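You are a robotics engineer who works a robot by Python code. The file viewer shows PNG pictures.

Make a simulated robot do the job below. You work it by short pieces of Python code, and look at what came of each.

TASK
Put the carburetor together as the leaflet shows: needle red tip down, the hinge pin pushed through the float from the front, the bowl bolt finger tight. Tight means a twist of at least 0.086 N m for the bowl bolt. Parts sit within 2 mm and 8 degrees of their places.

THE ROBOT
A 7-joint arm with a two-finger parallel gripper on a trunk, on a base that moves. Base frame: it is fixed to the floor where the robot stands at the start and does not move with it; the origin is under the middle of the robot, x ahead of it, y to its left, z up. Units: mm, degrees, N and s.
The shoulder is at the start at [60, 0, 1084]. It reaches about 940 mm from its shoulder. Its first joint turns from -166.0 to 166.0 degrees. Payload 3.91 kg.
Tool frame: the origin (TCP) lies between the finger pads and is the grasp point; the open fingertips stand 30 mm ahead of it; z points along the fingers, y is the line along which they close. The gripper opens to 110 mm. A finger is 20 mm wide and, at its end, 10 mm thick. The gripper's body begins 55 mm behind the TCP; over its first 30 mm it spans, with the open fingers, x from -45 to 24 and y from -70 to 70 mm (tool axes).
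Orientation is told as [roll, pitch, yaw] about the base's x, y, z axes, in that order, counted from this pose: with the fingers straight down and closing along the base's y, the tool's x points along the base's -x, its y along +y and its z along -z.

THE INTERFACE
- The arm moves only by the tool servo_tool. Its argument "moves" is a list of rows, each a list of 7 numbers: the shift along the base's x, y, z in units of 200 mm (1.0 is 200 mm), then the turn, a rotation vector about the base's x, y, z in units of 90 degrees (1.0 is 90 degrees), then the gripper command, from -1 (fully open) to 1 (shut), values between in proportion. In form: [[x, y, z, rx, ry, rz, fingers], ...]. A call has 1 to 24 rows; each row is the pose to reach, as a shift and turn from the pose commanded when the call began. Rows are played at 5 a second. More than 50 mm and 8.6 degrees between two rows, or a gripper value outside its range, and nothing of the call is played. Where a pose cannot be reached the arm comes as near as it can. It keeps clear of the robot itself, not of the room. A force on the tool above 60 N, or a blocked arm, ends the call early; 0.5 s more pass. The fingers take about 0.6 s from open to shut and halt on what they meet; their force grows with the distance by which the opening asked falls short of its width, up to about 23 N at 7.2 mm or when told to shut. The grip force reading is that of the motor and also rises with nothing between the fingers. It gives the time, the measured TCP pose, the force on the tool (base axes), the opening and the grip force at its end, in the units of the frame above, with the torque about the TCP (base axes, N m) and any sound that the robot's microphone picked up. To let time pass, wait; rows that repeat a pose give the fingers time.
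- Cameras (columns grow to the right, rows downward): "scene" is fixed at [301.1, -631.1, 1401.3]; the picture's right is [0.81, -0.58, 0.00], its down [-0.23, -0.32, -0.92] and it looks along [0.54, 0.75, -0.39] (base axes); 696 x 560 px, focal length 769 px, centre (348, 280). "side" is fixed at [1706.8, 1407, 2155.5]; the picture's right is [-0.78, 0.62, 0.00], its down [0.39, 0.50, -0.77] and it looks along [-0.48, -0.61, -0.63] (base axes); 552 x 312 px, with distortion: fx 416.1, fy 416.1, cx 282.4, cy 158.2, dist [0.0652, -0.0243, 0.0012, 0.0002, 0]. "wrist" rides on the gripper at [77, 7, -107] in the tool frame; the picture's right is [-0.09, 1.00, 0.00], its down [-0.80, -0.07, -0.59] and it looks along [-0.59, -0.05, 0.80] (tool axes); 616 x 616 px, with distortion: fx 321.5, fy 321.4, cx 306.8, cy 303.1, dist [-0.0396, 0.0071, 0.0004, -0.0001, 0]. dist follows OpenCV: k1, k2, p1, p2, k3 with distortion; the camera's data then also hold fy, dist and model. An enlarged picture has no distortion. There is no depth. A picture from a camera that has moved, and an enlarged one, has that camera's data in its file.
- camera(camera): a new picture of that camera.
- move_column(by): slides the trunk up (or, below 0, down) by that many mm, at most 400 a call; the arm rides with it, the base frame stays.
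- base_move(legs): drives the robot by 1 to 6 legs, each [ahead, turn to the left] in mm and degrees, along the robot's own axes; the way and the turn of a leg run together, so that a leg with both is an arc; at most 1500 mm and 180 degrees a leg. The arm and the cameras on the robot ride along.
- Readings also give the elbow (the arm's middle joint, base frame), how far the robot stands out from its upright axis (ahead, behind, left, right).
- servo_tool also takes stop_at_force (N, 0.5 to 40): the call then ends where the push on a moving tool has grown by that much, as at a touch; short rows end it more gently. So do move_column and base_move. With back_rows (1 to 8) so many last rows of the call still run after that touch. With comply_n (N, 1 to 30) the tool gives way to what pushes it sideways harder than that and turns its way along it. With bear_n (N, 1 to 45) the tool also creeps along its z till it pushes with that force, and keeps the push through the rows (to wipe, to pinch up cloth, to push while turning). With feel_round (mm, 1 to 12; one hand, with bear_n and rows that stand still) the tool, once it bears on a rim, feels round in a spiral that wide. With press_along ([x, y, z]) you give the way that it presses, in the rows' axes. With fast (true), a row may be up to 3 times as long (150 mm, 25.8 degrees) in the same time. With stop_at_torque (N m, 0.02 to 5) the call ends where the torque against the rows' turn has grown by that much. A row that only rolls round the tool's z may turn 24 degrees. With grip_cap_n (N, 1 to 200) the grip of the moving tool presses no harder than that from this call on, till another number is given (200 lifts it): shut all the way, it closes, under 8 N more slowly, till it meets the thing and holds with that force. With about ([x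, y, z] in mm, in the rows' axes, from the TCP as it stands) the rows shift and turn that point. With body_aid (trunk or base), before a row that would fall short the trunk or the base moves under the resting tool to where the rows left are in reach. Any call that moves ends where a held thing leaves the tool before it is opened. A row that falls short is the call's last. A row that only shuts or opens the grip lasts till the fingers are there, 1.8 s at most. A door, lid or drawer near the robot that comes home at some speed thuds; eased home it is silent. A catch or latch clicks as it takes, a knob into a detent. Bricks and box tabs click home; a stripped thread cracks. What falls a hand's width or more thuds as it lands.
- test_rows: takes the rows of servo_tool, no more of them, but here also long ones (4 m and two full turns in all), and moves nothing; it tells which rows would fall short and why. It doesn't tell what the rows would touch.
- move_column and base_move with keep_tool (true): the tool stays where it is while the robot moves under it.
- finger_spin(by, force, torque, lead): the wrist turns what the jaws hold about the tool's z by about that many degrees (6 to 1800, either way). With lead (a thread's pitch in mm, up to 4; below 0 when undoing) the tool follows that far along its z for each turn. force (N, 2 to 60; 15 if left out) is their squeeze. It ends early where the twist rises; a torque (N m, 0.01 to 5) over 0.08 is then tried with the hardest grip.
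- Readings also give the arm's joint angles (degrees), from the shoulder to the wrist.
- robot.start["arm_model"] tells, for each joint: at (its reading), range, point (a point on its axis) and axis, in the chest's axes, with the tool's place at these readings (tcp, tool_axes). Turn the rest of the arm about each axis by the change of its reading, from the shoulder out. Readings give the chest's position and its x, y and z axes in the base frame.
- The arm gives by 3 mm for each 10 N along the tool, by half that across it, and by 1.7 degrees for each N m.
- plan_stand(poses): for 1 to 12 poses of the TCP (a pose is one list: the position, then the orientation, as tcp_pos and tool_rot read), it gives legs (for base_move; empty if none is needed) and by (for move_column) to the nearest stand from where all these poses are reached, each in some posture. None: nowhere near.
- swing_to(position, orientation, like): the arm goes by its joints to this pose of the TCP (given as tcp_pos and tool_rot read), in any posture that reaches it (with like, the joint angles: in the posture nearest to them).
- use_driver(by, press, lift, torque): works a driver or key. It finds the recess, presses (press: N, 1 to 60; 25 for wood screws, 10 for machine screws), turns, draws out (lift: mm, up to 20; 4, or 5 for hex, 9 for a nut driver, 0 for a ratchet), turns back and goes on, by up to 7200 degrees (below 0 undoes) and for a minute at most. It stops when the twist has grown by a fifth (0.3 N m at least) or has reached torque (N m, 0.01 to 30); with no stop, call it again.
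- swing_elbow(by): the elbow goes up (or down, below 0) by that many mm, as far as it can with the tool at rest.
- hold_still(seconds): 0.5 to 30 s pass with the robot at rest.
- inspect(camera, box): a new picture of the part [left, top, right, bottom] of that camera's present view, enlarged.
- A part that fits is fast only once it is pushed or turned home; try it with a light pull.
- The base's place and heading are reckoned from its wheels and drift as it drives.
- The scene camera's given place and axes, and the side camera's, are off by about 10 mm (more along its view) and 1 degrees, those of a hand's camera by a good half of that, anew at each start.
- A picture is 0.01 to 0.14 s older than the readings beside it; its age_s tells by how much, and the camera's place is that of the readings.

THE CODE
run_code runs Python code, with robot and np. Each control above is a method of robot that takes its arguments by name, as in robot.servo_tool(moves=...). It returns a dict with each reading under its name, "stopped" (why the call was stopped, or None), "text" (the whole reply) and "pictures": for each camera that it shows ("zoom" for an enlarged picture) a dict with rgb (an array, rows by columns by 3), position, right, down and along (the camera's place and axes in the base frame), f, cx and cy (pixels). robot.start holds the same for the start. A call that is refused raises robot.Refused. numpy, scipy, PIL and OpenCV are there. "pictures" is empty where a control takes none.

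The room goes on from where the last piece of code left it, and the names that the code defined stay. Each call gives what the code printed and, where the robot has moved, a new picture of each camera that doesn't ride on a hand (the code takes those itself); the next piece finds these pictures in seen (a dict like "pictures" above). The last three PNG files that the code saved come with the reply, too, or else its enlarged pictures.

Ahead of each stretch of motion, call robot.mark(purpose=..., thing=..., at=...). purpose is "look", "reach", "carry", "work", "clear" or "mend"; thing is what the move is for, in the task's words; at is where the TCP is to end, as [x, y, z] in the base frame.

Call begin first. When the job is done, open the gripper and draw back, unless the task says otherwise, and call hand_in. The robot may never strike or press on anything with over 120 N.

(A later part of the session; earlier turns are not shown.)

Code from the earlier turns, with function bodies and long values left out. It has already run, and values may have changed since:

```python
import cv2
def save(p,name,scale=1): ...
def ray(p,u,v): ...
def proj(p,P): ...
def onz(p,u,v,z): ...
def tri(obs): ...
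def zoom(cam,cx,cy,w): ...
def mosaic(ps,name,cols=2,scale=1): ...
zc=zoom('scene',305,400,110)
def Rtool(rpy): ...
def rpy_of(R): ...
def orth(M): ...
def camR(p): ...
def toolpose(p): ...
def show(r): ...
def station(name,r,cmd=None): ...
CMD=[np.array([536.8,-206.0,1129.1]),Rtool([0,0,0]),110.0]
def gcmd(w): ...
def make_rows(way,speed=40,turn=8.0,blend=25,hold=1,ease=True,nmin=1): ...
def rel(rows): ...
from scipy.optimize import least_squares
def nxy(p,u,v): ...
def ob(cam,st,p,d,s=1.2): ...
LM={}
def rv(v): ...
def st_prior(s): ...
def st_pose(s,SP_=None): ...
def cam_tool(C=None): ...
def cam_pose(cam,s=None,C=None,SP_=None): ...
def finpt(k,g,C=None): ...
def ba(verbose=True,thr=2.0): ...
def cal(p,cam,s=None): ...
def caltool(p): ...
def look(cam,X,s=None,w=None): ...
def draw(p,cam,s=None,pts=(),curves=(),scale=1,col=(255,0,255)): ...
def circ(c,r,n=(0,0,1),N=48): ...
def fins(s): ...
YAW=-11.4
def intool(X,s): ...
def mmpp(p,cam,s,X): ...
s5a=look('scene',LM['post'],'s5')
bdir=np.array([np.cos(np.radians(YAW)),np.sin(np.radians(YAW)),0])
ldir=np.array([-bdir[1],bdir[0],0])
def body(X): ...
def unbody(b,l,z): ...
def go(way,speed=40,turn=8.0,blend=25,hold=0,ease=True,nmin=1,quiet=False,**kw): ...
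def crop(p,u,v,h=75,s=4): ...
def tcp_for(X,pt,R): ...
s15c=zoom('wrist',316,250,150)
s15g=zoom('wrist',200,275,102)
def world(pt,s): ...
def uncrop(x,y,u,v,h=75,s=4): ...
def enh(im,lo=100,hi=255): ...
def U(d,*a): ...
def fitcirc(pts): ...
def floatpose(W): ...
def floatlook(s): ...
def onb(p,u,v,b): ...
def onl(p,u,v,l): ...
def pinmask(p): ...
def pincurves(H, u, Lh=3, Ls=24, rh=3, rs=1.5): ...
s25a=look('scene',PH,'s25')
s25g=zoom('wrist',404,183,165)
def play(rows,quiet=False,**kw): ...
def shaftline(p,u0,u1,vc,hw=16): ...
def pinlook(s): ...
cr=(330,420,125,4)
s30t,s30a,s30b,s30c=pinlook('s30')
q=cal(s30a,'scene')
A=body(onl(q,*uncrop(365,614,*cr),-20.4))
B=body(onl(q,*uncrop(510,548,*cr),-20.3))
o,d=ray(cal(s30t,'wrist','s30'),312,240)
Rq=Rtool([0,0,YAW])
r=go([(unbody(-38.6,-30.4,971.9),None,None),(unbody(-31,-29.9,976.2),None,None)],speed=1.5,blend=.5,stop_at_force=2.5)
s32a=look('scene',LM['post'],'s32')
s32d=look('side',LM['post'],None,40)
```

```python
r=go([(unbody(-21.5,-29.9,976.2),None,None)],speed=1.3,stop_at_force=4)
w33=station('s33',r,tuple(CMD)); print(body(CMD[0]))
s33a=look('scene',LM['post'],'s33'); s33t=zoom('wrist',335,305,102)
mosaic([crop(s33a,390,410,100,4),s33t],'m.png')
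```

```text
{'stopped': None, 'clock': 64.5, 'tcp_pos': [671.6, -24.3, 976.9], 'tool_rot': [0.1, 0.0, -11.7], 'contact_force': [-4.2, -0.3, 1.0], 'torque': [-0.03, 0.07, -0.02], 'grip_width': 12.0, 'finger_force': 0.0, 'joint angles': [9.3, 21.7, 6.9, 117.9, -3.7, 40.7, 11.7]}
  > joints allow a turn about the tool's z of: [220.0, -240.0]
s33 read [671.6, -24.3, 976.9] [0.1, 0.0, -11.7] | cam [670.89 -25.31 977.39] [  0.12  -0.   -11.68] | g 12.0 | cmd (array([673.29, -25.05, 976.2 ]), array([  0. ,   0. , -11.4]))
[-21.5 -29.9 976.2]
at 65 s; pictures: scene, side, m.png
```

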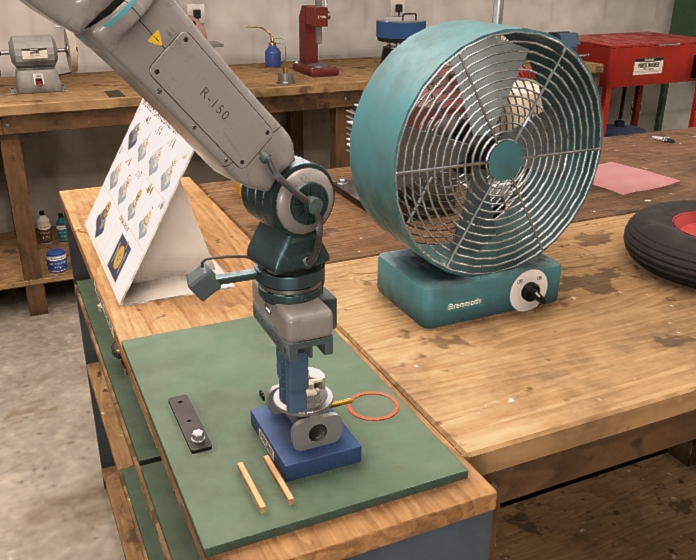

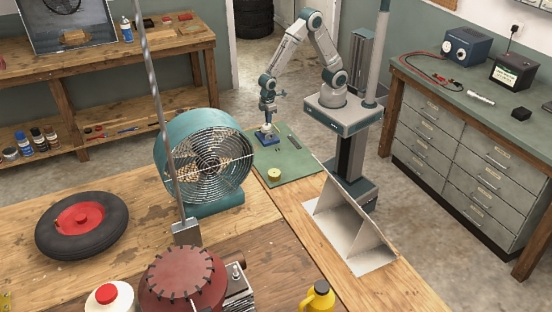

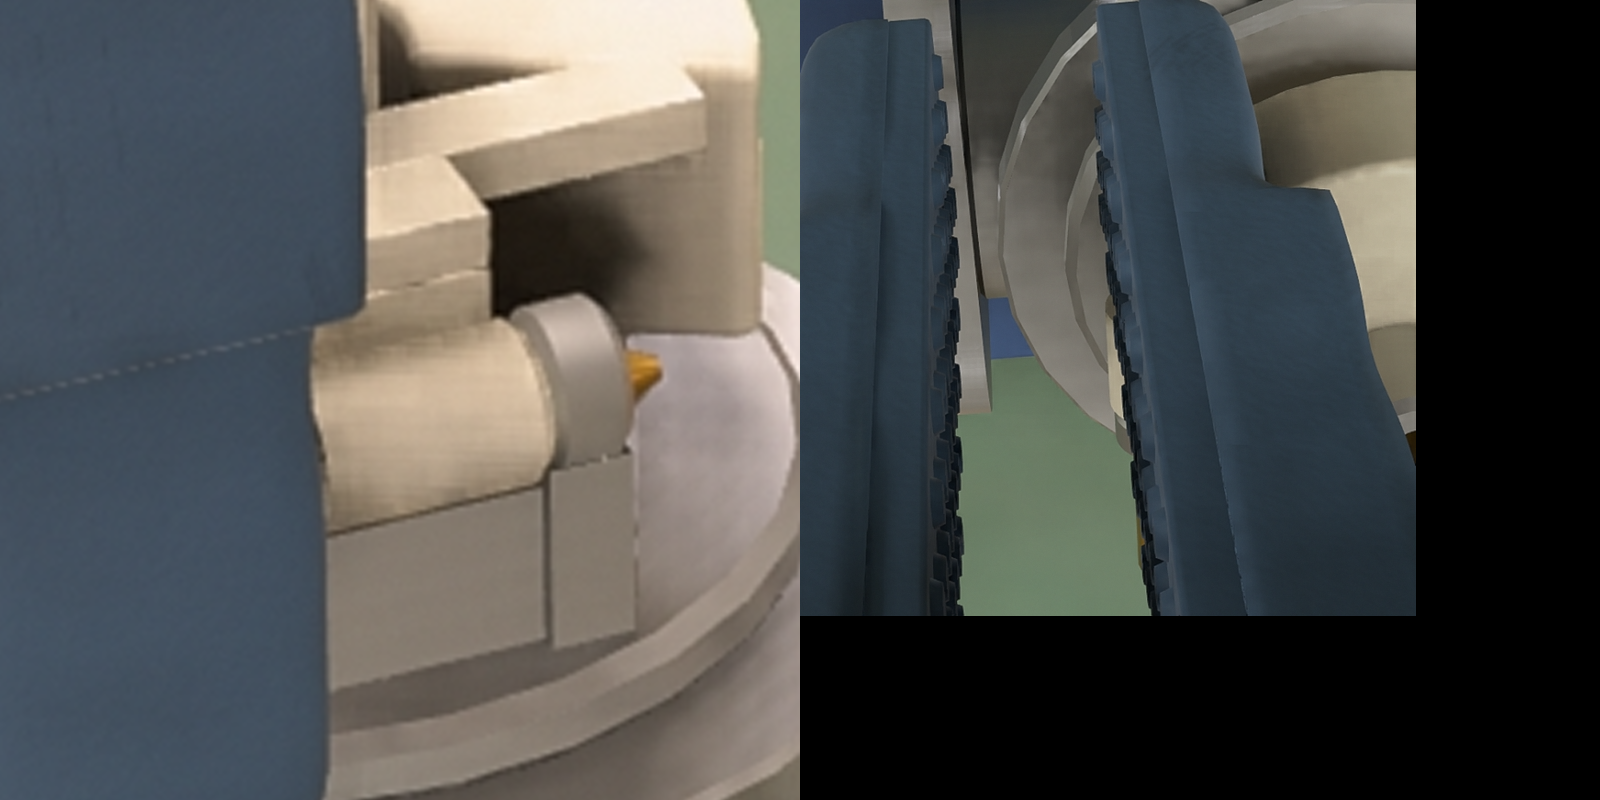

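```python
print('pin tip',body(onl(cal(s33a,'scene'),*uncrop(660,367,390,410,100,4),-20.2)))
def ringfit(p,cam,s,z):
    im=np.asarray(p['rgb']).astype(float); m=((im[...,0]-im[...,1]>35)&(im[...,1]-im[...,2]<45)&(im[...,0]>1.45*im[...,1])).astype(np.uint8)
    cs,h=cv2.findContours(m,cv2.RETR_CCOMP,cv2.CHAIN_APPROX_NONE); cs=sorted(cs,key=lambda c:-len(c))[:2]
    q=cal(p,cam,s)
    return [tuple(np.round(np.hstack(fitcirc([onz(q,u+.5,v+.5,z) for u,v in c[::8,0]])),2)) for c in cs]
for z in (872,873,874):
    print(z,np.array(ringfit(s25g,'wrist','s25',z)),np.array(ringfit(s15g,'wrist','s15',z)))
c0=LM['post'].copy()
def C(z,r): return circ(np.r_[c0[:2],z],r)
cv=[C(937.2,27.3),C(936.6,27.8),C(934.2,27.8),C(934.2,33.5),C(929.5,34)]
mosaic([draw(s5a,'scene',curves=cv,scale=2)[600:1120,300:1100],draw(s15c,'wrist','s15',curves=cv,scale=2)[280:800,300:1150],crop(s25a,520,410,170,2.5)[170:690],s25g['rgb'][40:560]],'m.png')
```

```text
pin tip [ 13.1352878  -20.2        949.45859688]
872 [[810.78  13.7   32.66   0.21]
 [810.9   13.71  27.61   0.25]] [[811.92  13.98  32.69   0.28]
 [811.74  13.9   27.38   0.26]]
873 [[811.14  13.7   32.45   0.21]
 [811.26  13.71  27.43   0.25]] [[811.37  13.5   32.56   0.28]
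 [811.19  13.42  27.27   0.26]]
874 [[811.51  13.71  32.24   0.2 ]
 [811.62  13.72  27.26   0.25]] [[810.82  13.02  32.42   0.28]
 [810.64  12.94  27.15   0.26]]
at 65 s; pictures: m.png
```

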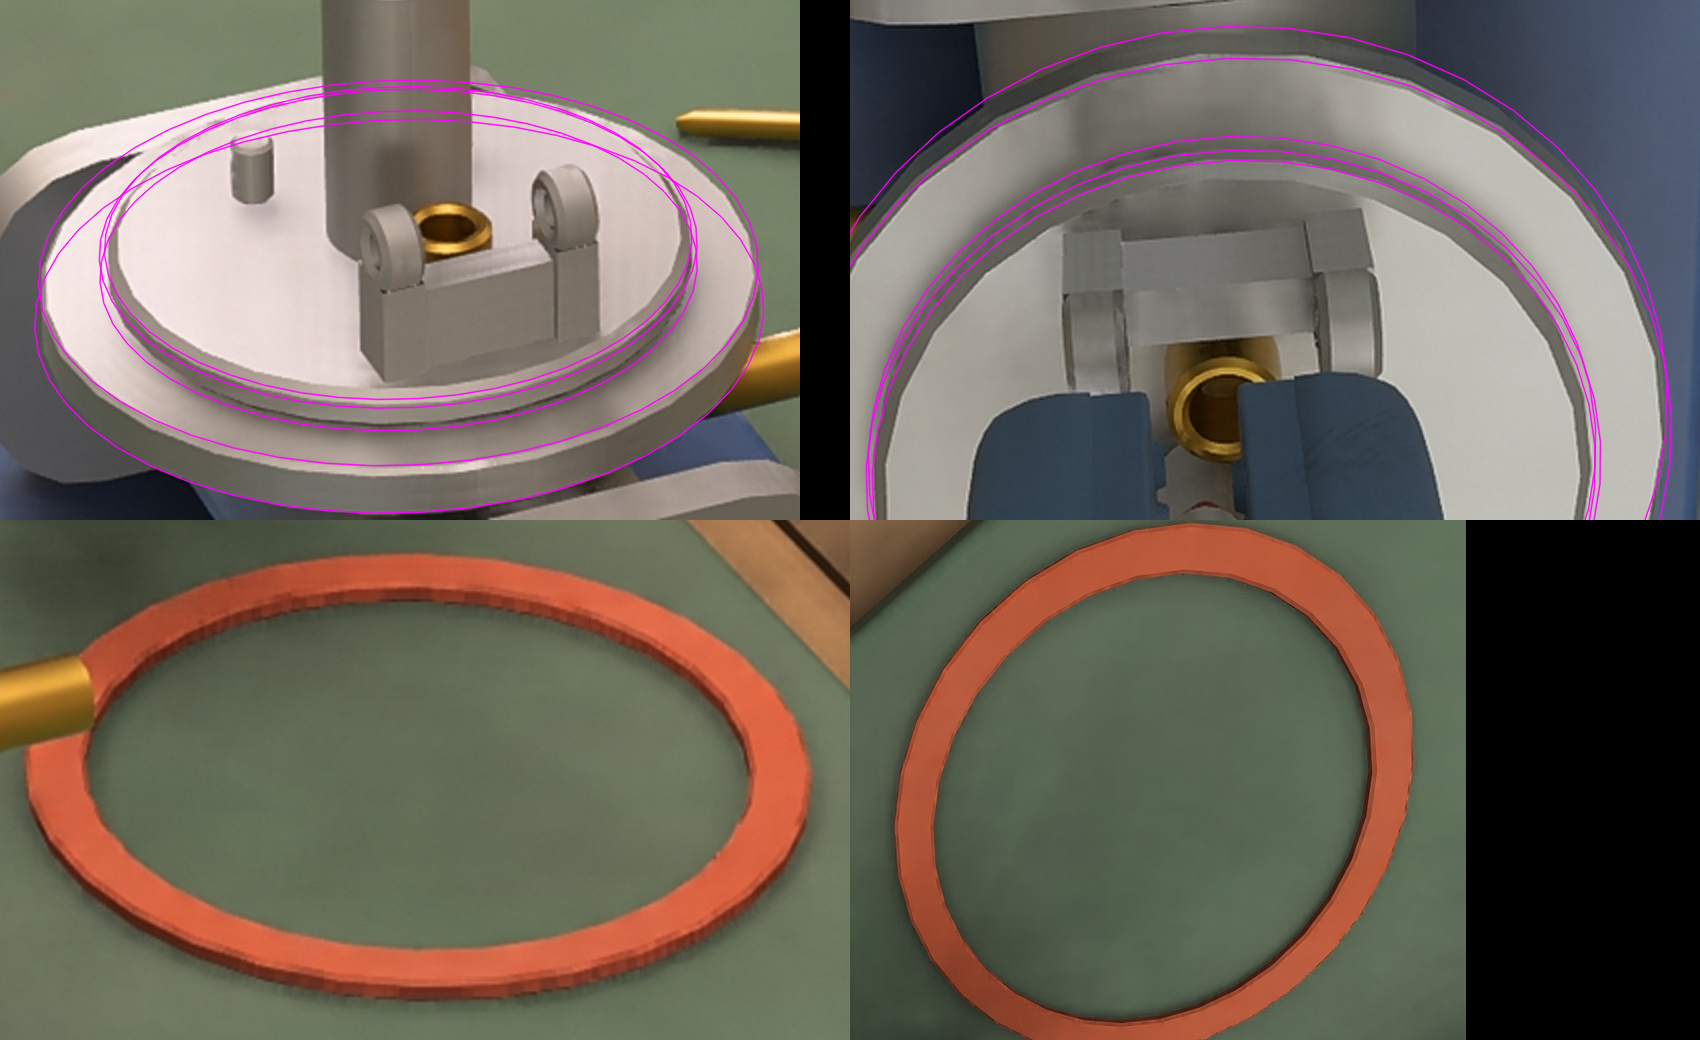

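```python
G=np.array([811.25,13.65,873.0])
robot.mark(purpose='clear',thing='hinge pin',at=unbody(-29,-31,1003).round(1).tolist())
r=go([(unbody(-29,-30.5,977),None,None),(unbody(-28,-31,1003),None,None)],speed=10,blend=4,quiet=True)
s34a=look('scene',LM['post'])
robot.mark(purpose='reach',thing='gasket',at=[811.2,13.6,902])
way=[(unbody(-12,-26,1022),None,30),([800,10,1012],None,78),([G[0],G[1],940],None,None),([G[0],G[1],911],None,None)]
rows=make_rows(way,28,8,25,0); print(np.array([np.r_[body(p),g] for p,_,g in rows]).round())
r=go(way,speed=28,blend=25,hold=2)
w35=station('s35',r,tuple(CMD))
s35t=zoom('wrist',318,262,200); s35a=look('scene',G+[0,0,5],'s35')
cv=[circ(G+[0,0,1],32.3),circ(G+[0,0,1],27.6)]
mosaic([draw(s35t,'wrist','s35',fins('s35'),cv),draw(s35a,'scene','s35',fins('s35')),crop(s34a,380,400,100,3)],'m.png')
print(proj(cal(s35a,'scene'),fins('s35')).round(1))
```

```text
[[ -20.  -28. 1013.   21.]
 [  -6.  -22. 1020.   34.]
 [  20.   -9. 1019.   44.]
 [  43.    2. 1017.   55.]
 [  67.   14. 1015.   65.]
 [  87.   25. 1010.   75.]
 [  98.   31.  993.   78.]
 [ 102.   33.  967.   78.]
 [ 106.   35.  938.   78.]
 [ 106.   35.  921.   78.]
 [ 106.   35.  911.   78.]]
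{'stopped': None, 'clock': 68.6, 'tcp_pos': [811.7, 13.7, 910.8], 'tool_rot': [0.1, 0.3, -11.6], 'contact_force': [0.2, 0.0, -0.2], 'torque': [-0.01, 0.03, -0.05], 'grip_width': 78.2, 'finger_force': 0.1, 'joint angles': [2.8, 44.2, 5.7, 89.5, -5.4, 46.7, 16.8]}
  > mean force: [-0.2, 0.17, -0.03]
  > joints allow a turn about the tool's z of: [200.0, -230.0]
s35 read [811.7, 13.7, 910.8] [0.1, 0.3, -11.6] | cam [811.4   12.89 911.26] [ -0.12   0.19 -11.55] | g 78.2 | cmd (array([811.25,  13.65, 911.  ]), array([  0. ,   0. , -11.4]))
[[396.1 376.3]
 [482.1 354.7]
 [227.4 183.4]
 [309.  164.7]]
at 69 s; pictures: scene, side, m.png
```

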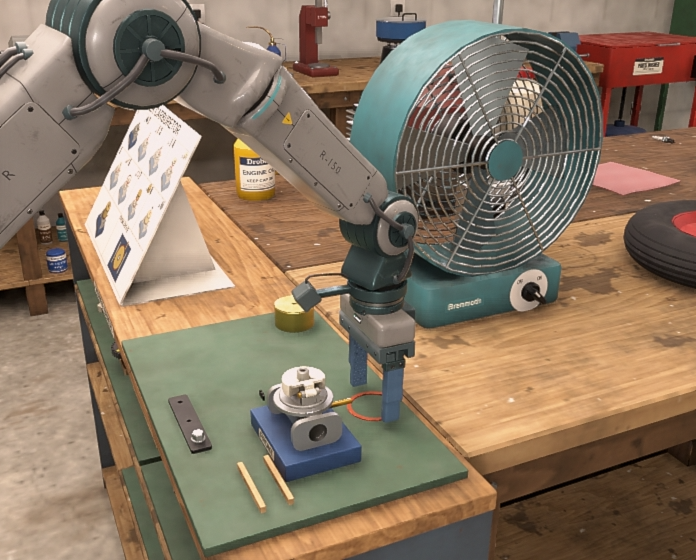

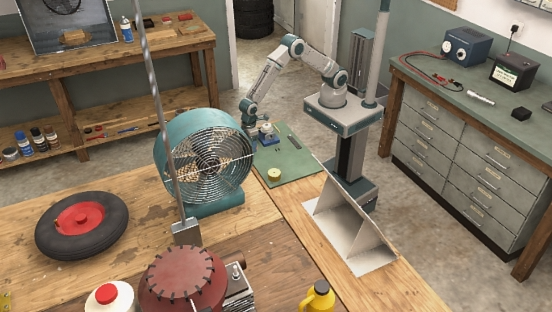

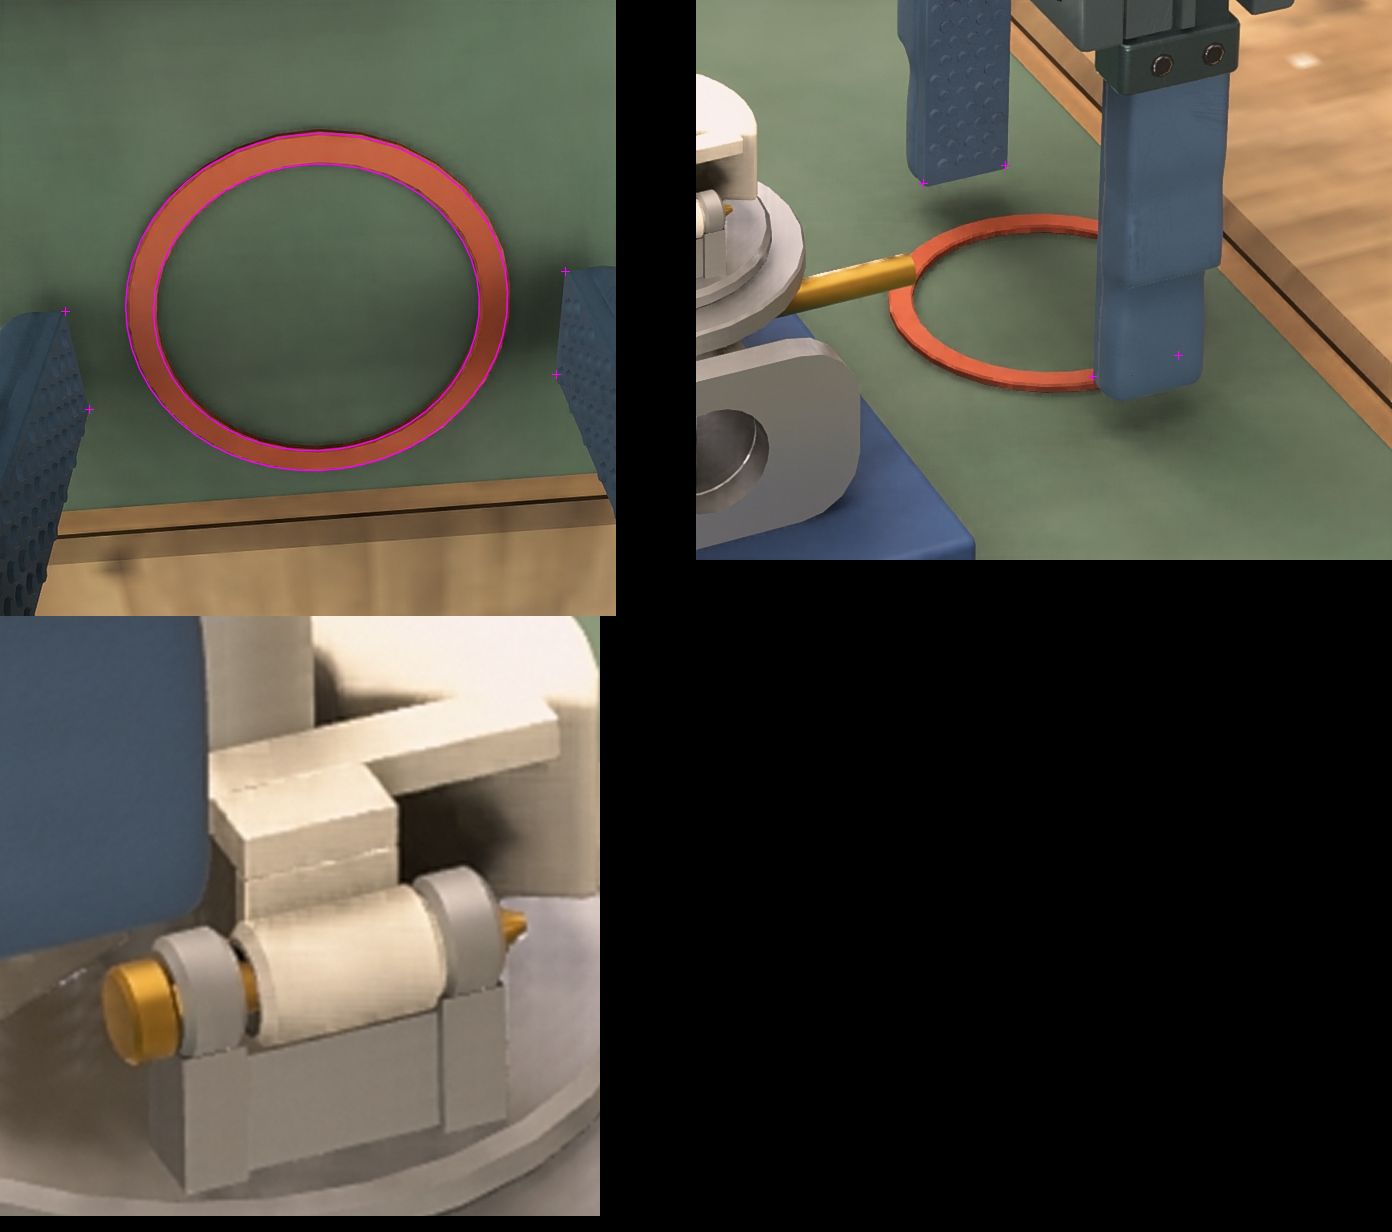

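```python
Rq=Rtool([0,-0.15,YAW])
r=go([([G[0]-0.1,G[1]+0.1,904.5],Rq,71),([G[0]-0.1,G[1]+0.1,901.2],None,None)],speed=2,stop_at_force=2,hold=2)
w36=station('s36',r,tuple(CMD))
s36t=zoom('wrist',318,262,200); s36a=look('scene',G+[0,0,5],'s36')
mosaic([draw(s36t,'wrist','s36',fins('s36'),cv),crop(s36a,290,220,75,4)],'m.png')
print(proj(cal(s36a,'scene'),fins('s36')).round(1))
```

```text
{'stopped': None, 'clock': 70.6, 'tcp_pos': [810.9, 14.2, 901.7], 'tool_rot': [-0.1, -0.2, -11.6], 'contact_force': [0.5, 0.6, 0.2], 'torque': [0.03, -0.02, 0.0], 'grip_width': 71.3, 'finger_force': 0.6, 'joint angles': [2.3, 44.8, 5.4, 90.1, -5.6, 45.2, 17.2]}
  > mean force: [0.63, 0.55, 0.36]
  > joints allow a turn about the tool's z of: [200.0, -230.0]
s36 read [810.9, 14.2, 901.7] [-0.1, -0.2, -11.6] | cam [811.02  13.33 902.64] [ -0.1   -0.31 -11.55] | g 71.3 | cmd (array([811.15,  13.75, 901.2 ]), array([  0.  ,  -0.15, -11.4 ]))
[[384.7 404.8]
 [470.3 382.4]
 [231.5 227.4]
 [313.  207.7]]
at 71 s; pictures: scene, side, m.png
```

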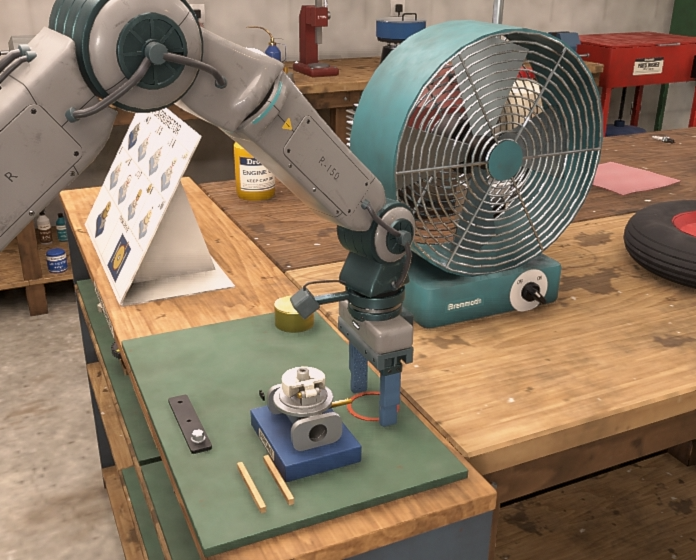

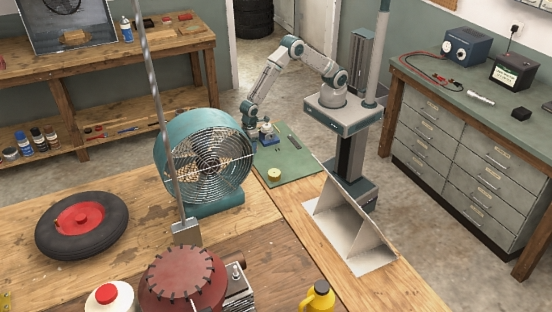

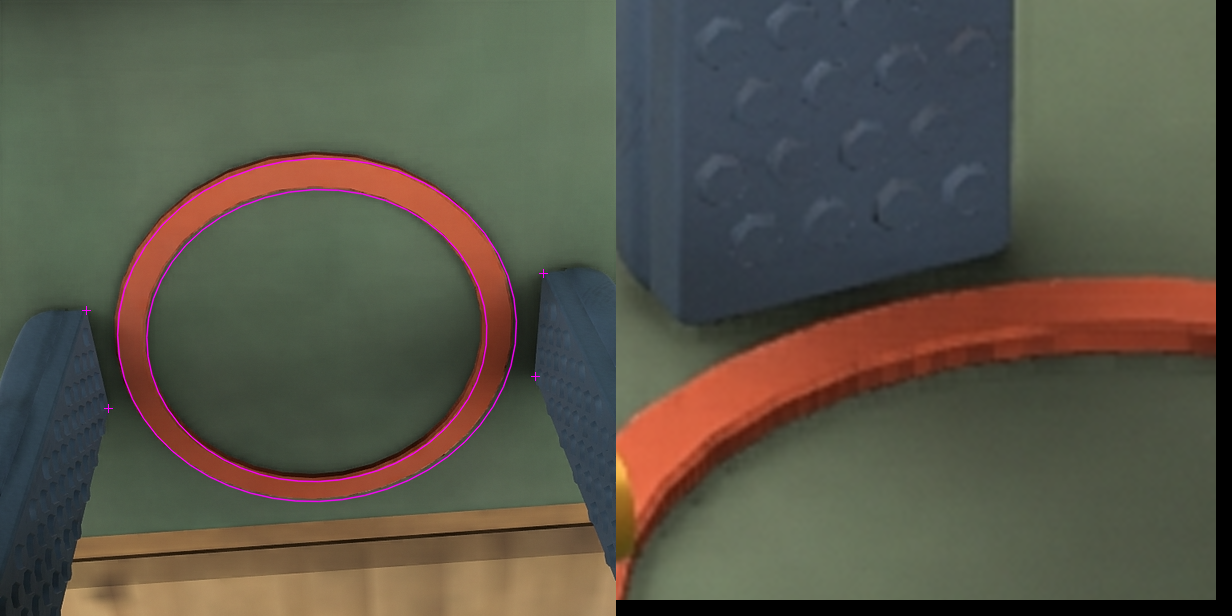

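```python
r=go([(CMD[0],None,0)],grip_cap_n=8,hold=1)
g0=zoom('wrist',318,262,200)
robot.mark(purpose='carry',thing='gasket',at=[700.4,0,964.5])
r=go([(CMD[0]+[0,0,28],None,None)],speed=10,hold=1)
w37=station('s37',r,tuple(CMD))
g1=zoom('wrist',318,262,200); s37a=look('scene',CMD[0]-[0,0,28],'s37')
mosaic([g0,draw(s37a,'scene','s37',fins('s37')),g1],'m.png')
```

```text
{'stopped': None, 'clock': 72.0, 'tcp_pos': [811.3, 14.0, 901.6], 'tool_rot': [0.0, -0.2, -11.6], 'contact_force': [0.8, -0.3, 3.3], 'torque': [-0.04, -0.01, -0.03], 'grip_width': 63.6, 'finger_force': 6.4, 'joint angles': [2.5, 44.9, 5.5, 89.9, -5.5, 45.2, 17.1]}
  > mean force: [0.09, -0.11, 1.73]
  > joints allow a turn about the tool's z of: [200.0, -230.0]
{'stopped': None, 'clock': 73.2, 'tcp_pos': [811.5, 12.8, 930.5], 'tool_rot': [0.0, -0.2, -11.6], 'contact_force': [0.8, 0.3, -0.1], 'torque': [-0.03, -0.02, -0.01], 'grip_width': 63.6, 'finger_force': 6.8, 'joint angles': [2.7, 42.2, 5.7, 89.6, -5.2, 48.3, 16.8]}
  > joints allow a turn about the tool's z of: [200.0, -220.0]
s37 read [811.5, 12.8, 930.5] [0.0, -0.2, -11.6] | cam [809.54  13.97 930.33] [ -0.05  -0.17 -11.64] | g 63.6 | cmd (array([811.15,  13.75, 929.2 ]), array([  0.  ,  -0.15, -11.4 ]))
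at 73 s; pictures: scene, side, m.png
```

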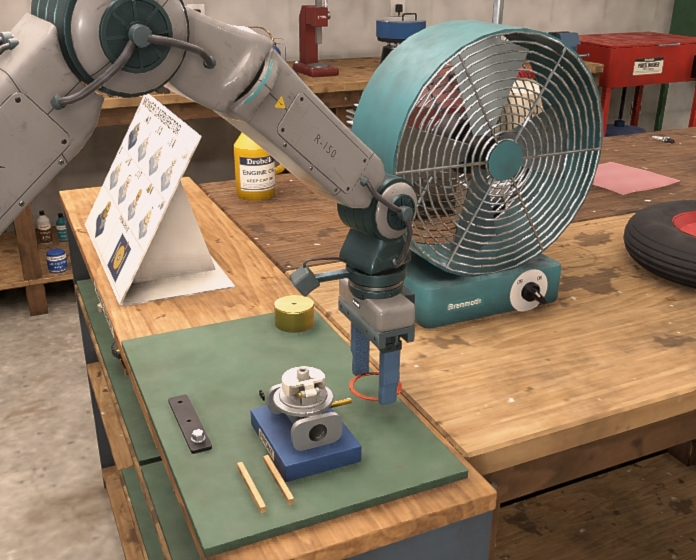

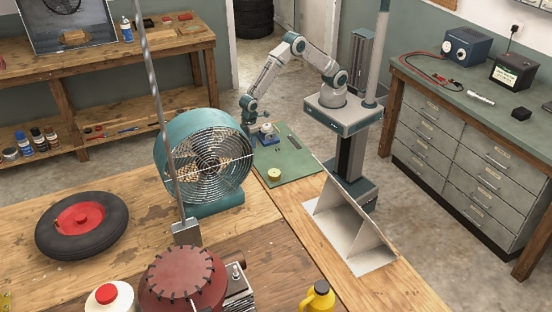

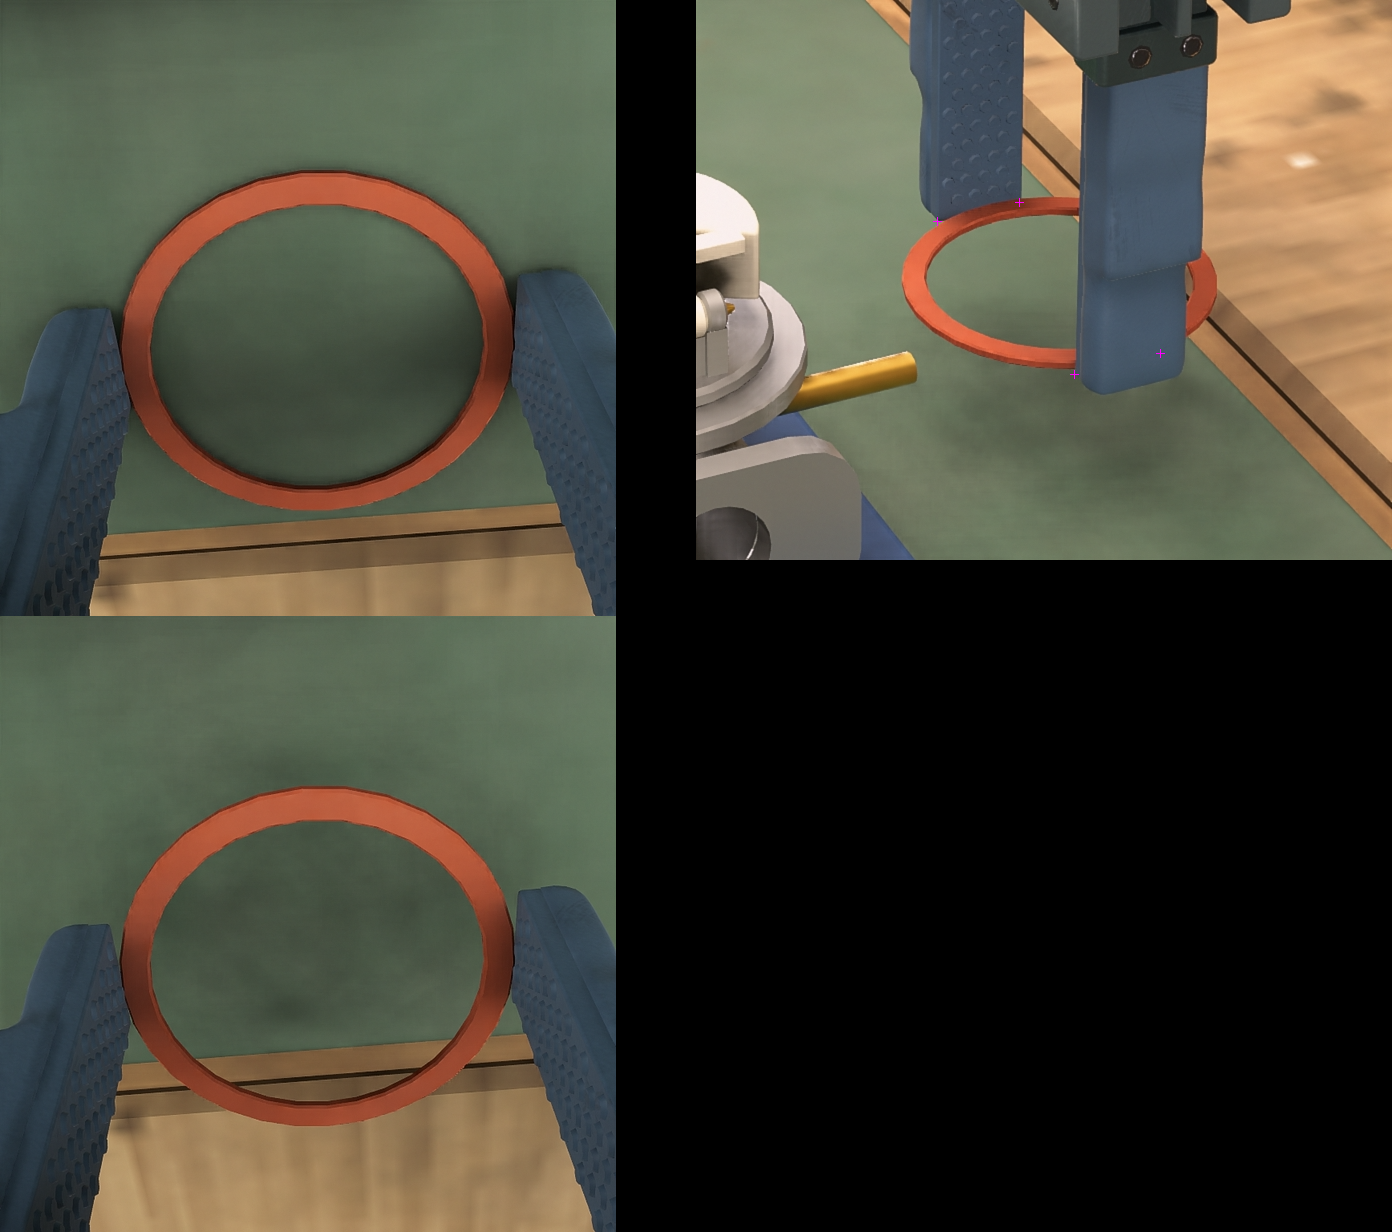

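```python
def redmask(p):
    im=np.asarray(p['rgb']).astype(float); m=((im[...,0]-im[...,1]>30)&(im[...,1]-im[...,2]<45)&(im[...,0]>1.55*im[...,1])).astype(np.uint8)
    return cv2.morphologyEx(m,cv2.MORPH_OPEN,np.ones((3,3),np.uint8))
def rays(q,uv):
    x=(uv[:,0]-q['cx'])/q['f']; y=(uv[:,1]-q['cy'])/q['f']
    return q['position'],x[:,None]*q['right']+y[:,None]*q['down']+q['along']
def ring3d(views,c0):
    RS=[]
    for q in views:
        vv,uu=np.nonzero(redmask(q)); k=np.linspace(0,len(uu)-1,4000).astype(int); RS.append(rays(q,np.c_[uu[k],vv[k]]+.5))
    def f(x):
        n=np.array([x[3],x[4],1]); out=[]
        for o,d in RS:
            t=((x[:3]-o)@n)/(d@n); X=o+d*t[:,None]; out.append(np.linalg.norm(X-x[:3],axis=1)-29.95)
        return np.concatenate(out)
    s=least_squares(f,np.r_[c0,0,0],loss='soft_l1',f_scale=4); return s.x
x=ring3d([cal(s35t,'wrist','s35'),cal(s25a,'scene'),cal(s25g,'wrist','s25')],G); print('on mat',x[:3].round(2),np.degrees(x[3:]).round(1))
ob('scene','s37',s37a,{'F++':(242,220),'F-+':(325,201),'F+-':(382,375)},2.5); _=ba(False,2)
x=ring3d([cal(g1,'wrist','s37'),cal(s37a,'scene')],G+[0,0,28]); print('held',intool(x[:3],'s37').round(2),np.degrees(np.r_[x[3:],0]@bdir).round(1),np.degrees(np.r_[x[3:],0]@ldir).round(1))
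x2=ring3d([cal(g1,'wrist','s37')],G+[0,0,28]); print('held, wrist only',intool(x2[:3],'s37').round(2),np.degrees(np.r_[x2[3:],0]@bdir).round(1),np.degrees(np.r_[x2[3:],0]@ldir).round(1))
x3=ring3d([cal(s36t,'wrist','s36')],G); print('before, wrist only',intool(x3[:3],'s36').round(2),np.degrees(np.r_[x3[3:],0]@bdir).round(1),np.degrees(np.r_[x3[3:],0]@ldir).round(1))
n=np.array([x[3],x[4],1]); cv=[circ(x[:3]+n,32.3,n),circ(x[:3]+n,27.6,n)]
s37d=look('side',x[:3],None,50)
mosaic([draw(g1,'wrist','s37',curves=cv),draw(s37a,'scene',curves=cv),draw(s37d,'side',curves=cv)],'m.png')
```

```text
on mat [811.39  13.65 872.74] [-0.4 -0.4]
rms 0.5 []
held [-2.84 -0.08 29.47] -0.4 -0.5
held, wrist only [-2.5   0.   28.92] -0.3 -0.2
before, wrist only [ 0.16 -0.42 28.85] -0.3 -0.1
at 73 s; pictures: m.png
```

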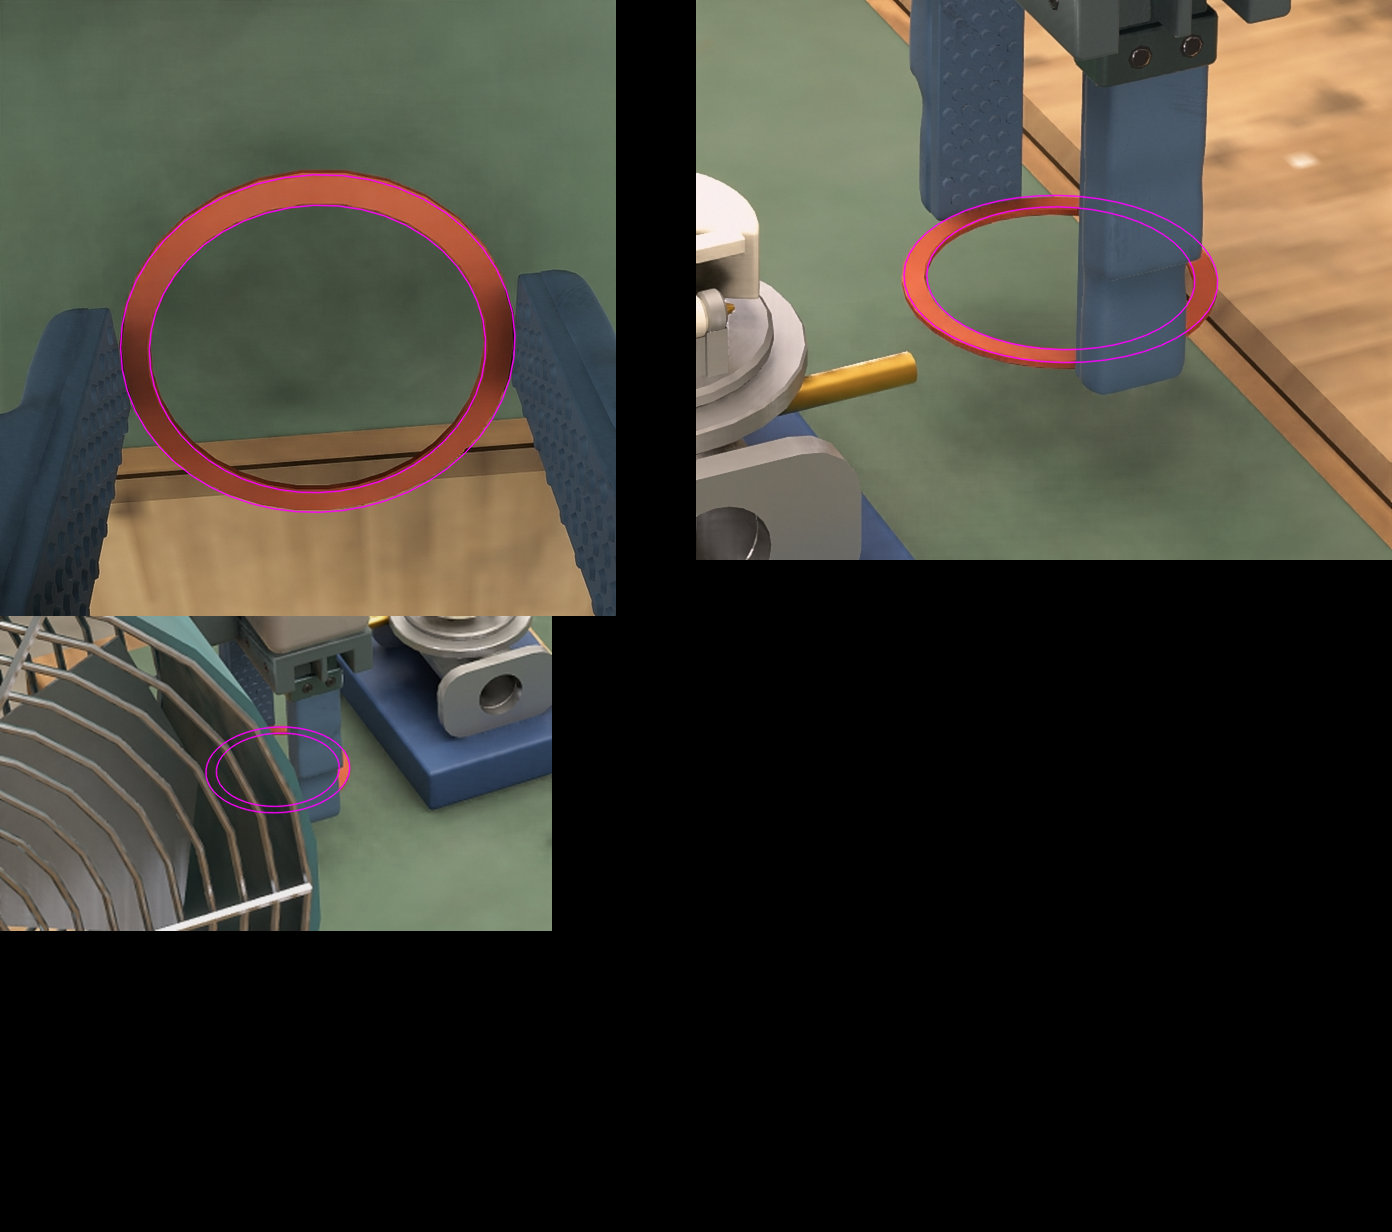

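```python
gt=np.array([-2.6,0,29.1])
hov=tcp_for(unbody(-0.2,-0.7,964),gt,Rq)
way=[([797,12,1004],None,None),(hov+[22,2,26],None,None),(hov+[0,0,14],None,None),(hov,None,None)]
rows=make_rows(way,18,8,25,0); print(np.array([body(p+R@gt) for p,R,g in rows]).round())
r=go(way,speed=18,blend=25,hold=2)
w38=station('s38',r,tuple(CMD))
def ringlook(s):
    t=zoom('wrist',318,262,200); a=look('scene',LM['post']-[0,0,20],s); c=look('wrist',LM['post'],s); b=look('wrist',LM['bolt'],s); d=look('side',LM['post']-[0,0,20],None,46)
    mosaic([t,draw(a,'scene',s,fins(s)),draw(c,'wrist',s,[LM['post']]),d],'m.png')
    print(proj(cal(a,'scene'),fins(s)).round(1),proj(cal(c,'wrist',s),LM['post']).round(1))
    return t,a,c,b,d
s38t,s38a,s38c,s38b,s38d=ringlook('s38')
```

```text
[[107.  35. 908.]
 [105.  34. 923.]
 [102.  33. 939.]
 [ 98.  32. 956.]
 [ 92.  30. 969.]
 [ 81.  26. 977.]
 [ 66.  21. 981.]
 [ 50.  16. 984.]
 [ 32.   9. 987.]
 [ 17.   4. 987.]
 [  4.   1. 980.]
 [ -0.  -1. 971.]
 [ -0.  -1. 964.]]
{'stopped': None, 'clock': 76.3, 'tcp_pos': [698.0, -0.2, 992.2], 'tool_rot': [0.0, -0.1, -11.6], 'contact_force': [-0.3, 0.0, 0.7], 'torque': [-0.01, -0.01, 0.03], 'grip_width': 63.6, 'finger_force': 7.6, 'joint angles': [5.1, 22.8, 6.0, 112.5, -3.4, 44.8, 14.6]}
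  > mean force: [0.05, 0.44, -0.06]
  > joints allow a turn about the tool's z of: [210.0, -240.0]
s38 read [698.0, -0.2, 992.2] [0.0, -0.1, -11.6] | cam [696.93  -0.87 993.19] [ -0.13  -0.28 -11.61] | g 63.6 | cmd (array([697.3 ,  -0.09, 993.09]), array([  0.  ,  -0.15, -11.4 ]))
[[352.3 313. ]
 [452.8 289.6]
 [226.1 145.9]
 [321.5 125.4]] [[308.2 308.7]]
at 76 s; pictures: scene, side, m.png
```

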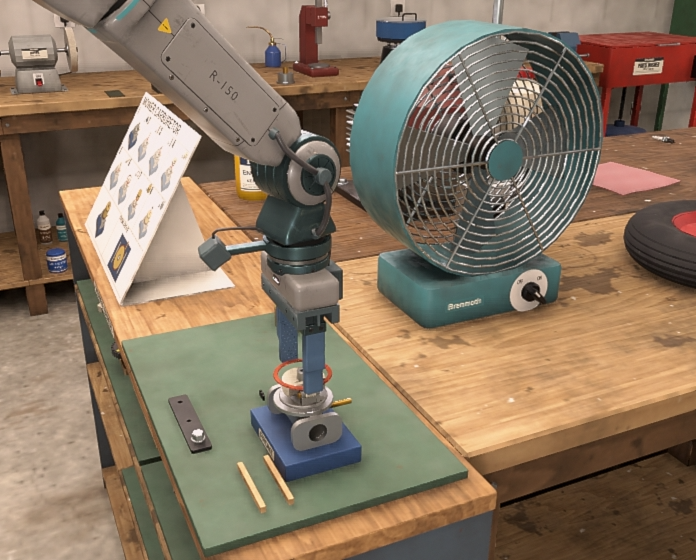

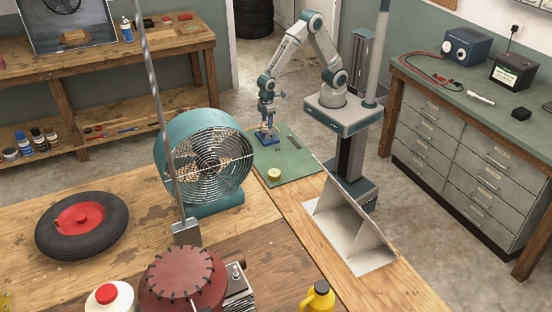

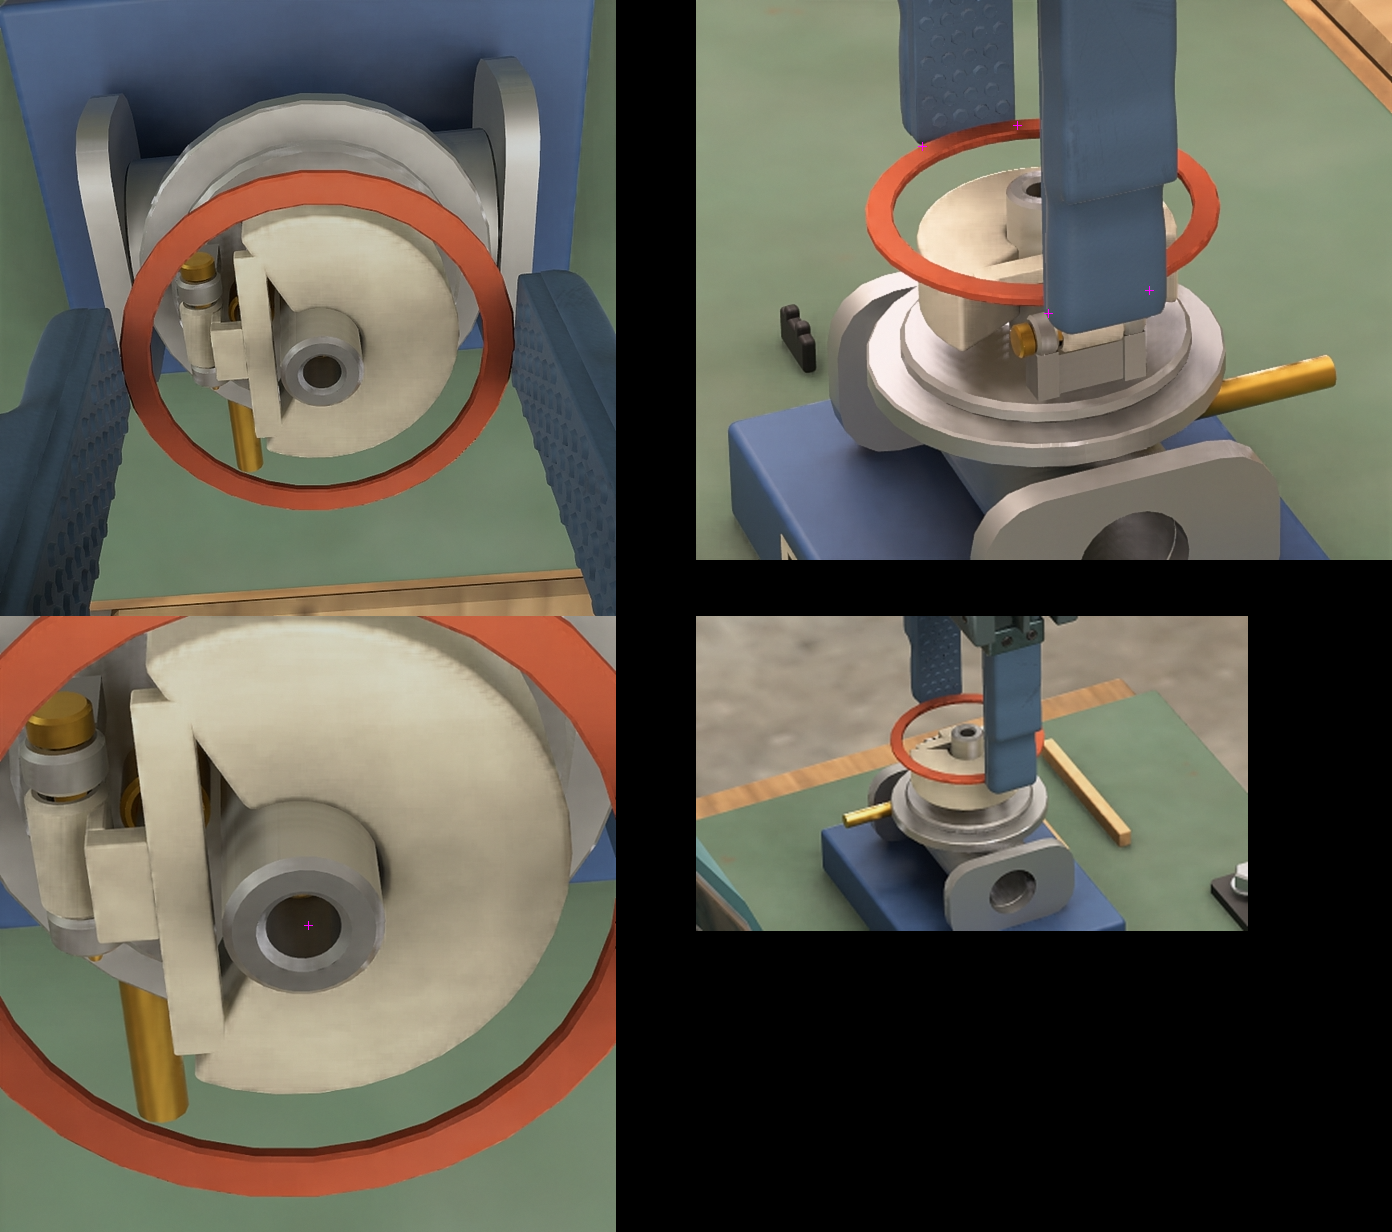

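```python
def redmask(p):
    im=np.asarray(p['rgb']).astype(float); m=((im[...,0]-im[...,1]>30)&((im[...,1]-im[...,2])<0.38*(im[...,0]-im[...,2]))&(im[...,0]>1.55*im[...,1])).astype(np.uint8)
    m=cv2.morphologyEx(m,cv2.MORPH_OPEN,np.ones((3,3),np.uint8)); n,lab,st,_=cv2.connectedComponentsWithStats(m)
    return np.isin(lab,[i for i in range(1,n) if st[i,4]>600]).astype(np.uint8)
ob('wrist','s38',s38c,dict(post=(303.5,316))); ob('scene','s38',s38a,{'F++':(225,144),'F+-':(350,311)},2.5); _=ba(False,2)
x=ring3d([cal(s38t,'wrist','s38'),cal(s38a,'scene')],unbody(0,0,964)); print(body(x[:3]).round(2),intool(x[:3],'s38').round(2),np.degrees(x[3:]).round(1), st_pose('s38')[0]-CMD[0])
```

```text
rms 0.5 []
[ -0.26  -0.78 963.42] [-2.78 -0.06 29.18] [-0.4 -0.5] [-0.23138325  0.02494012 -0.49986021]
at 76 s; pictures: none, as the robot has not moved
```

```python
c=CMD[0].copy(); c2=c+0.35*bdir+0.75*ldir
r=go([(np.r_[c[:2],973],None,None),(np.r_[c2[:2],969],None,None),(np.r_[c2[:2],963.4],None,None)],speed=3.2,blend=1.5,stop_at_force=2.2,hold=2)
w39=station('s39',r,tuple(CMD))
s39t,s39a,s39c,s39b,s39d=ringlook('s39')
```

```text
{'stopped': "stopped in row 11: the force on the tool changed by as much as was asked; the commanded pose now lies on the row's line, as far along as the tool got", 'clock': 79.1, 'tcp_pos': [698.0, 1.7, 965.4], 'tool_rot': [0.0, -0.1, -11.6], 'contact_force': [-0.2, -1.1, -0.3], 'torque': [0.02, 0.01, -0.02], 'grip_width': 63.6, 'finger_force': 6.9, 'joint angles': [6.2, 25.7, 7.6, 113.5, -5.0, 41.0, 16.1]}
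  > joints allow a turn about the tool's z of: [210.0, -240.0]
  > stopped in row 11: the force on the tool changed by as much as was asked; the commanded pose now lies on the row's line, as far along as the tool got
s39 read [698.0, 1.7, 965.4] [0.0, -0.1, -11.6] | cam [697.59   0.82 966.95] [ -0.08  -0.25 -11.61] | g 63.6 | cmd (array([697.79,   0.58, 965.4 ]), array([  0.  ,  -0.15, -11.4 ]))
[[350.5 435.1]
 [449.6 411.1]
 [226.2 262.7]
 [320.2 241.5]] [[306.6 308.5]]
at 79 s; pictures: scene, side, m.png
```

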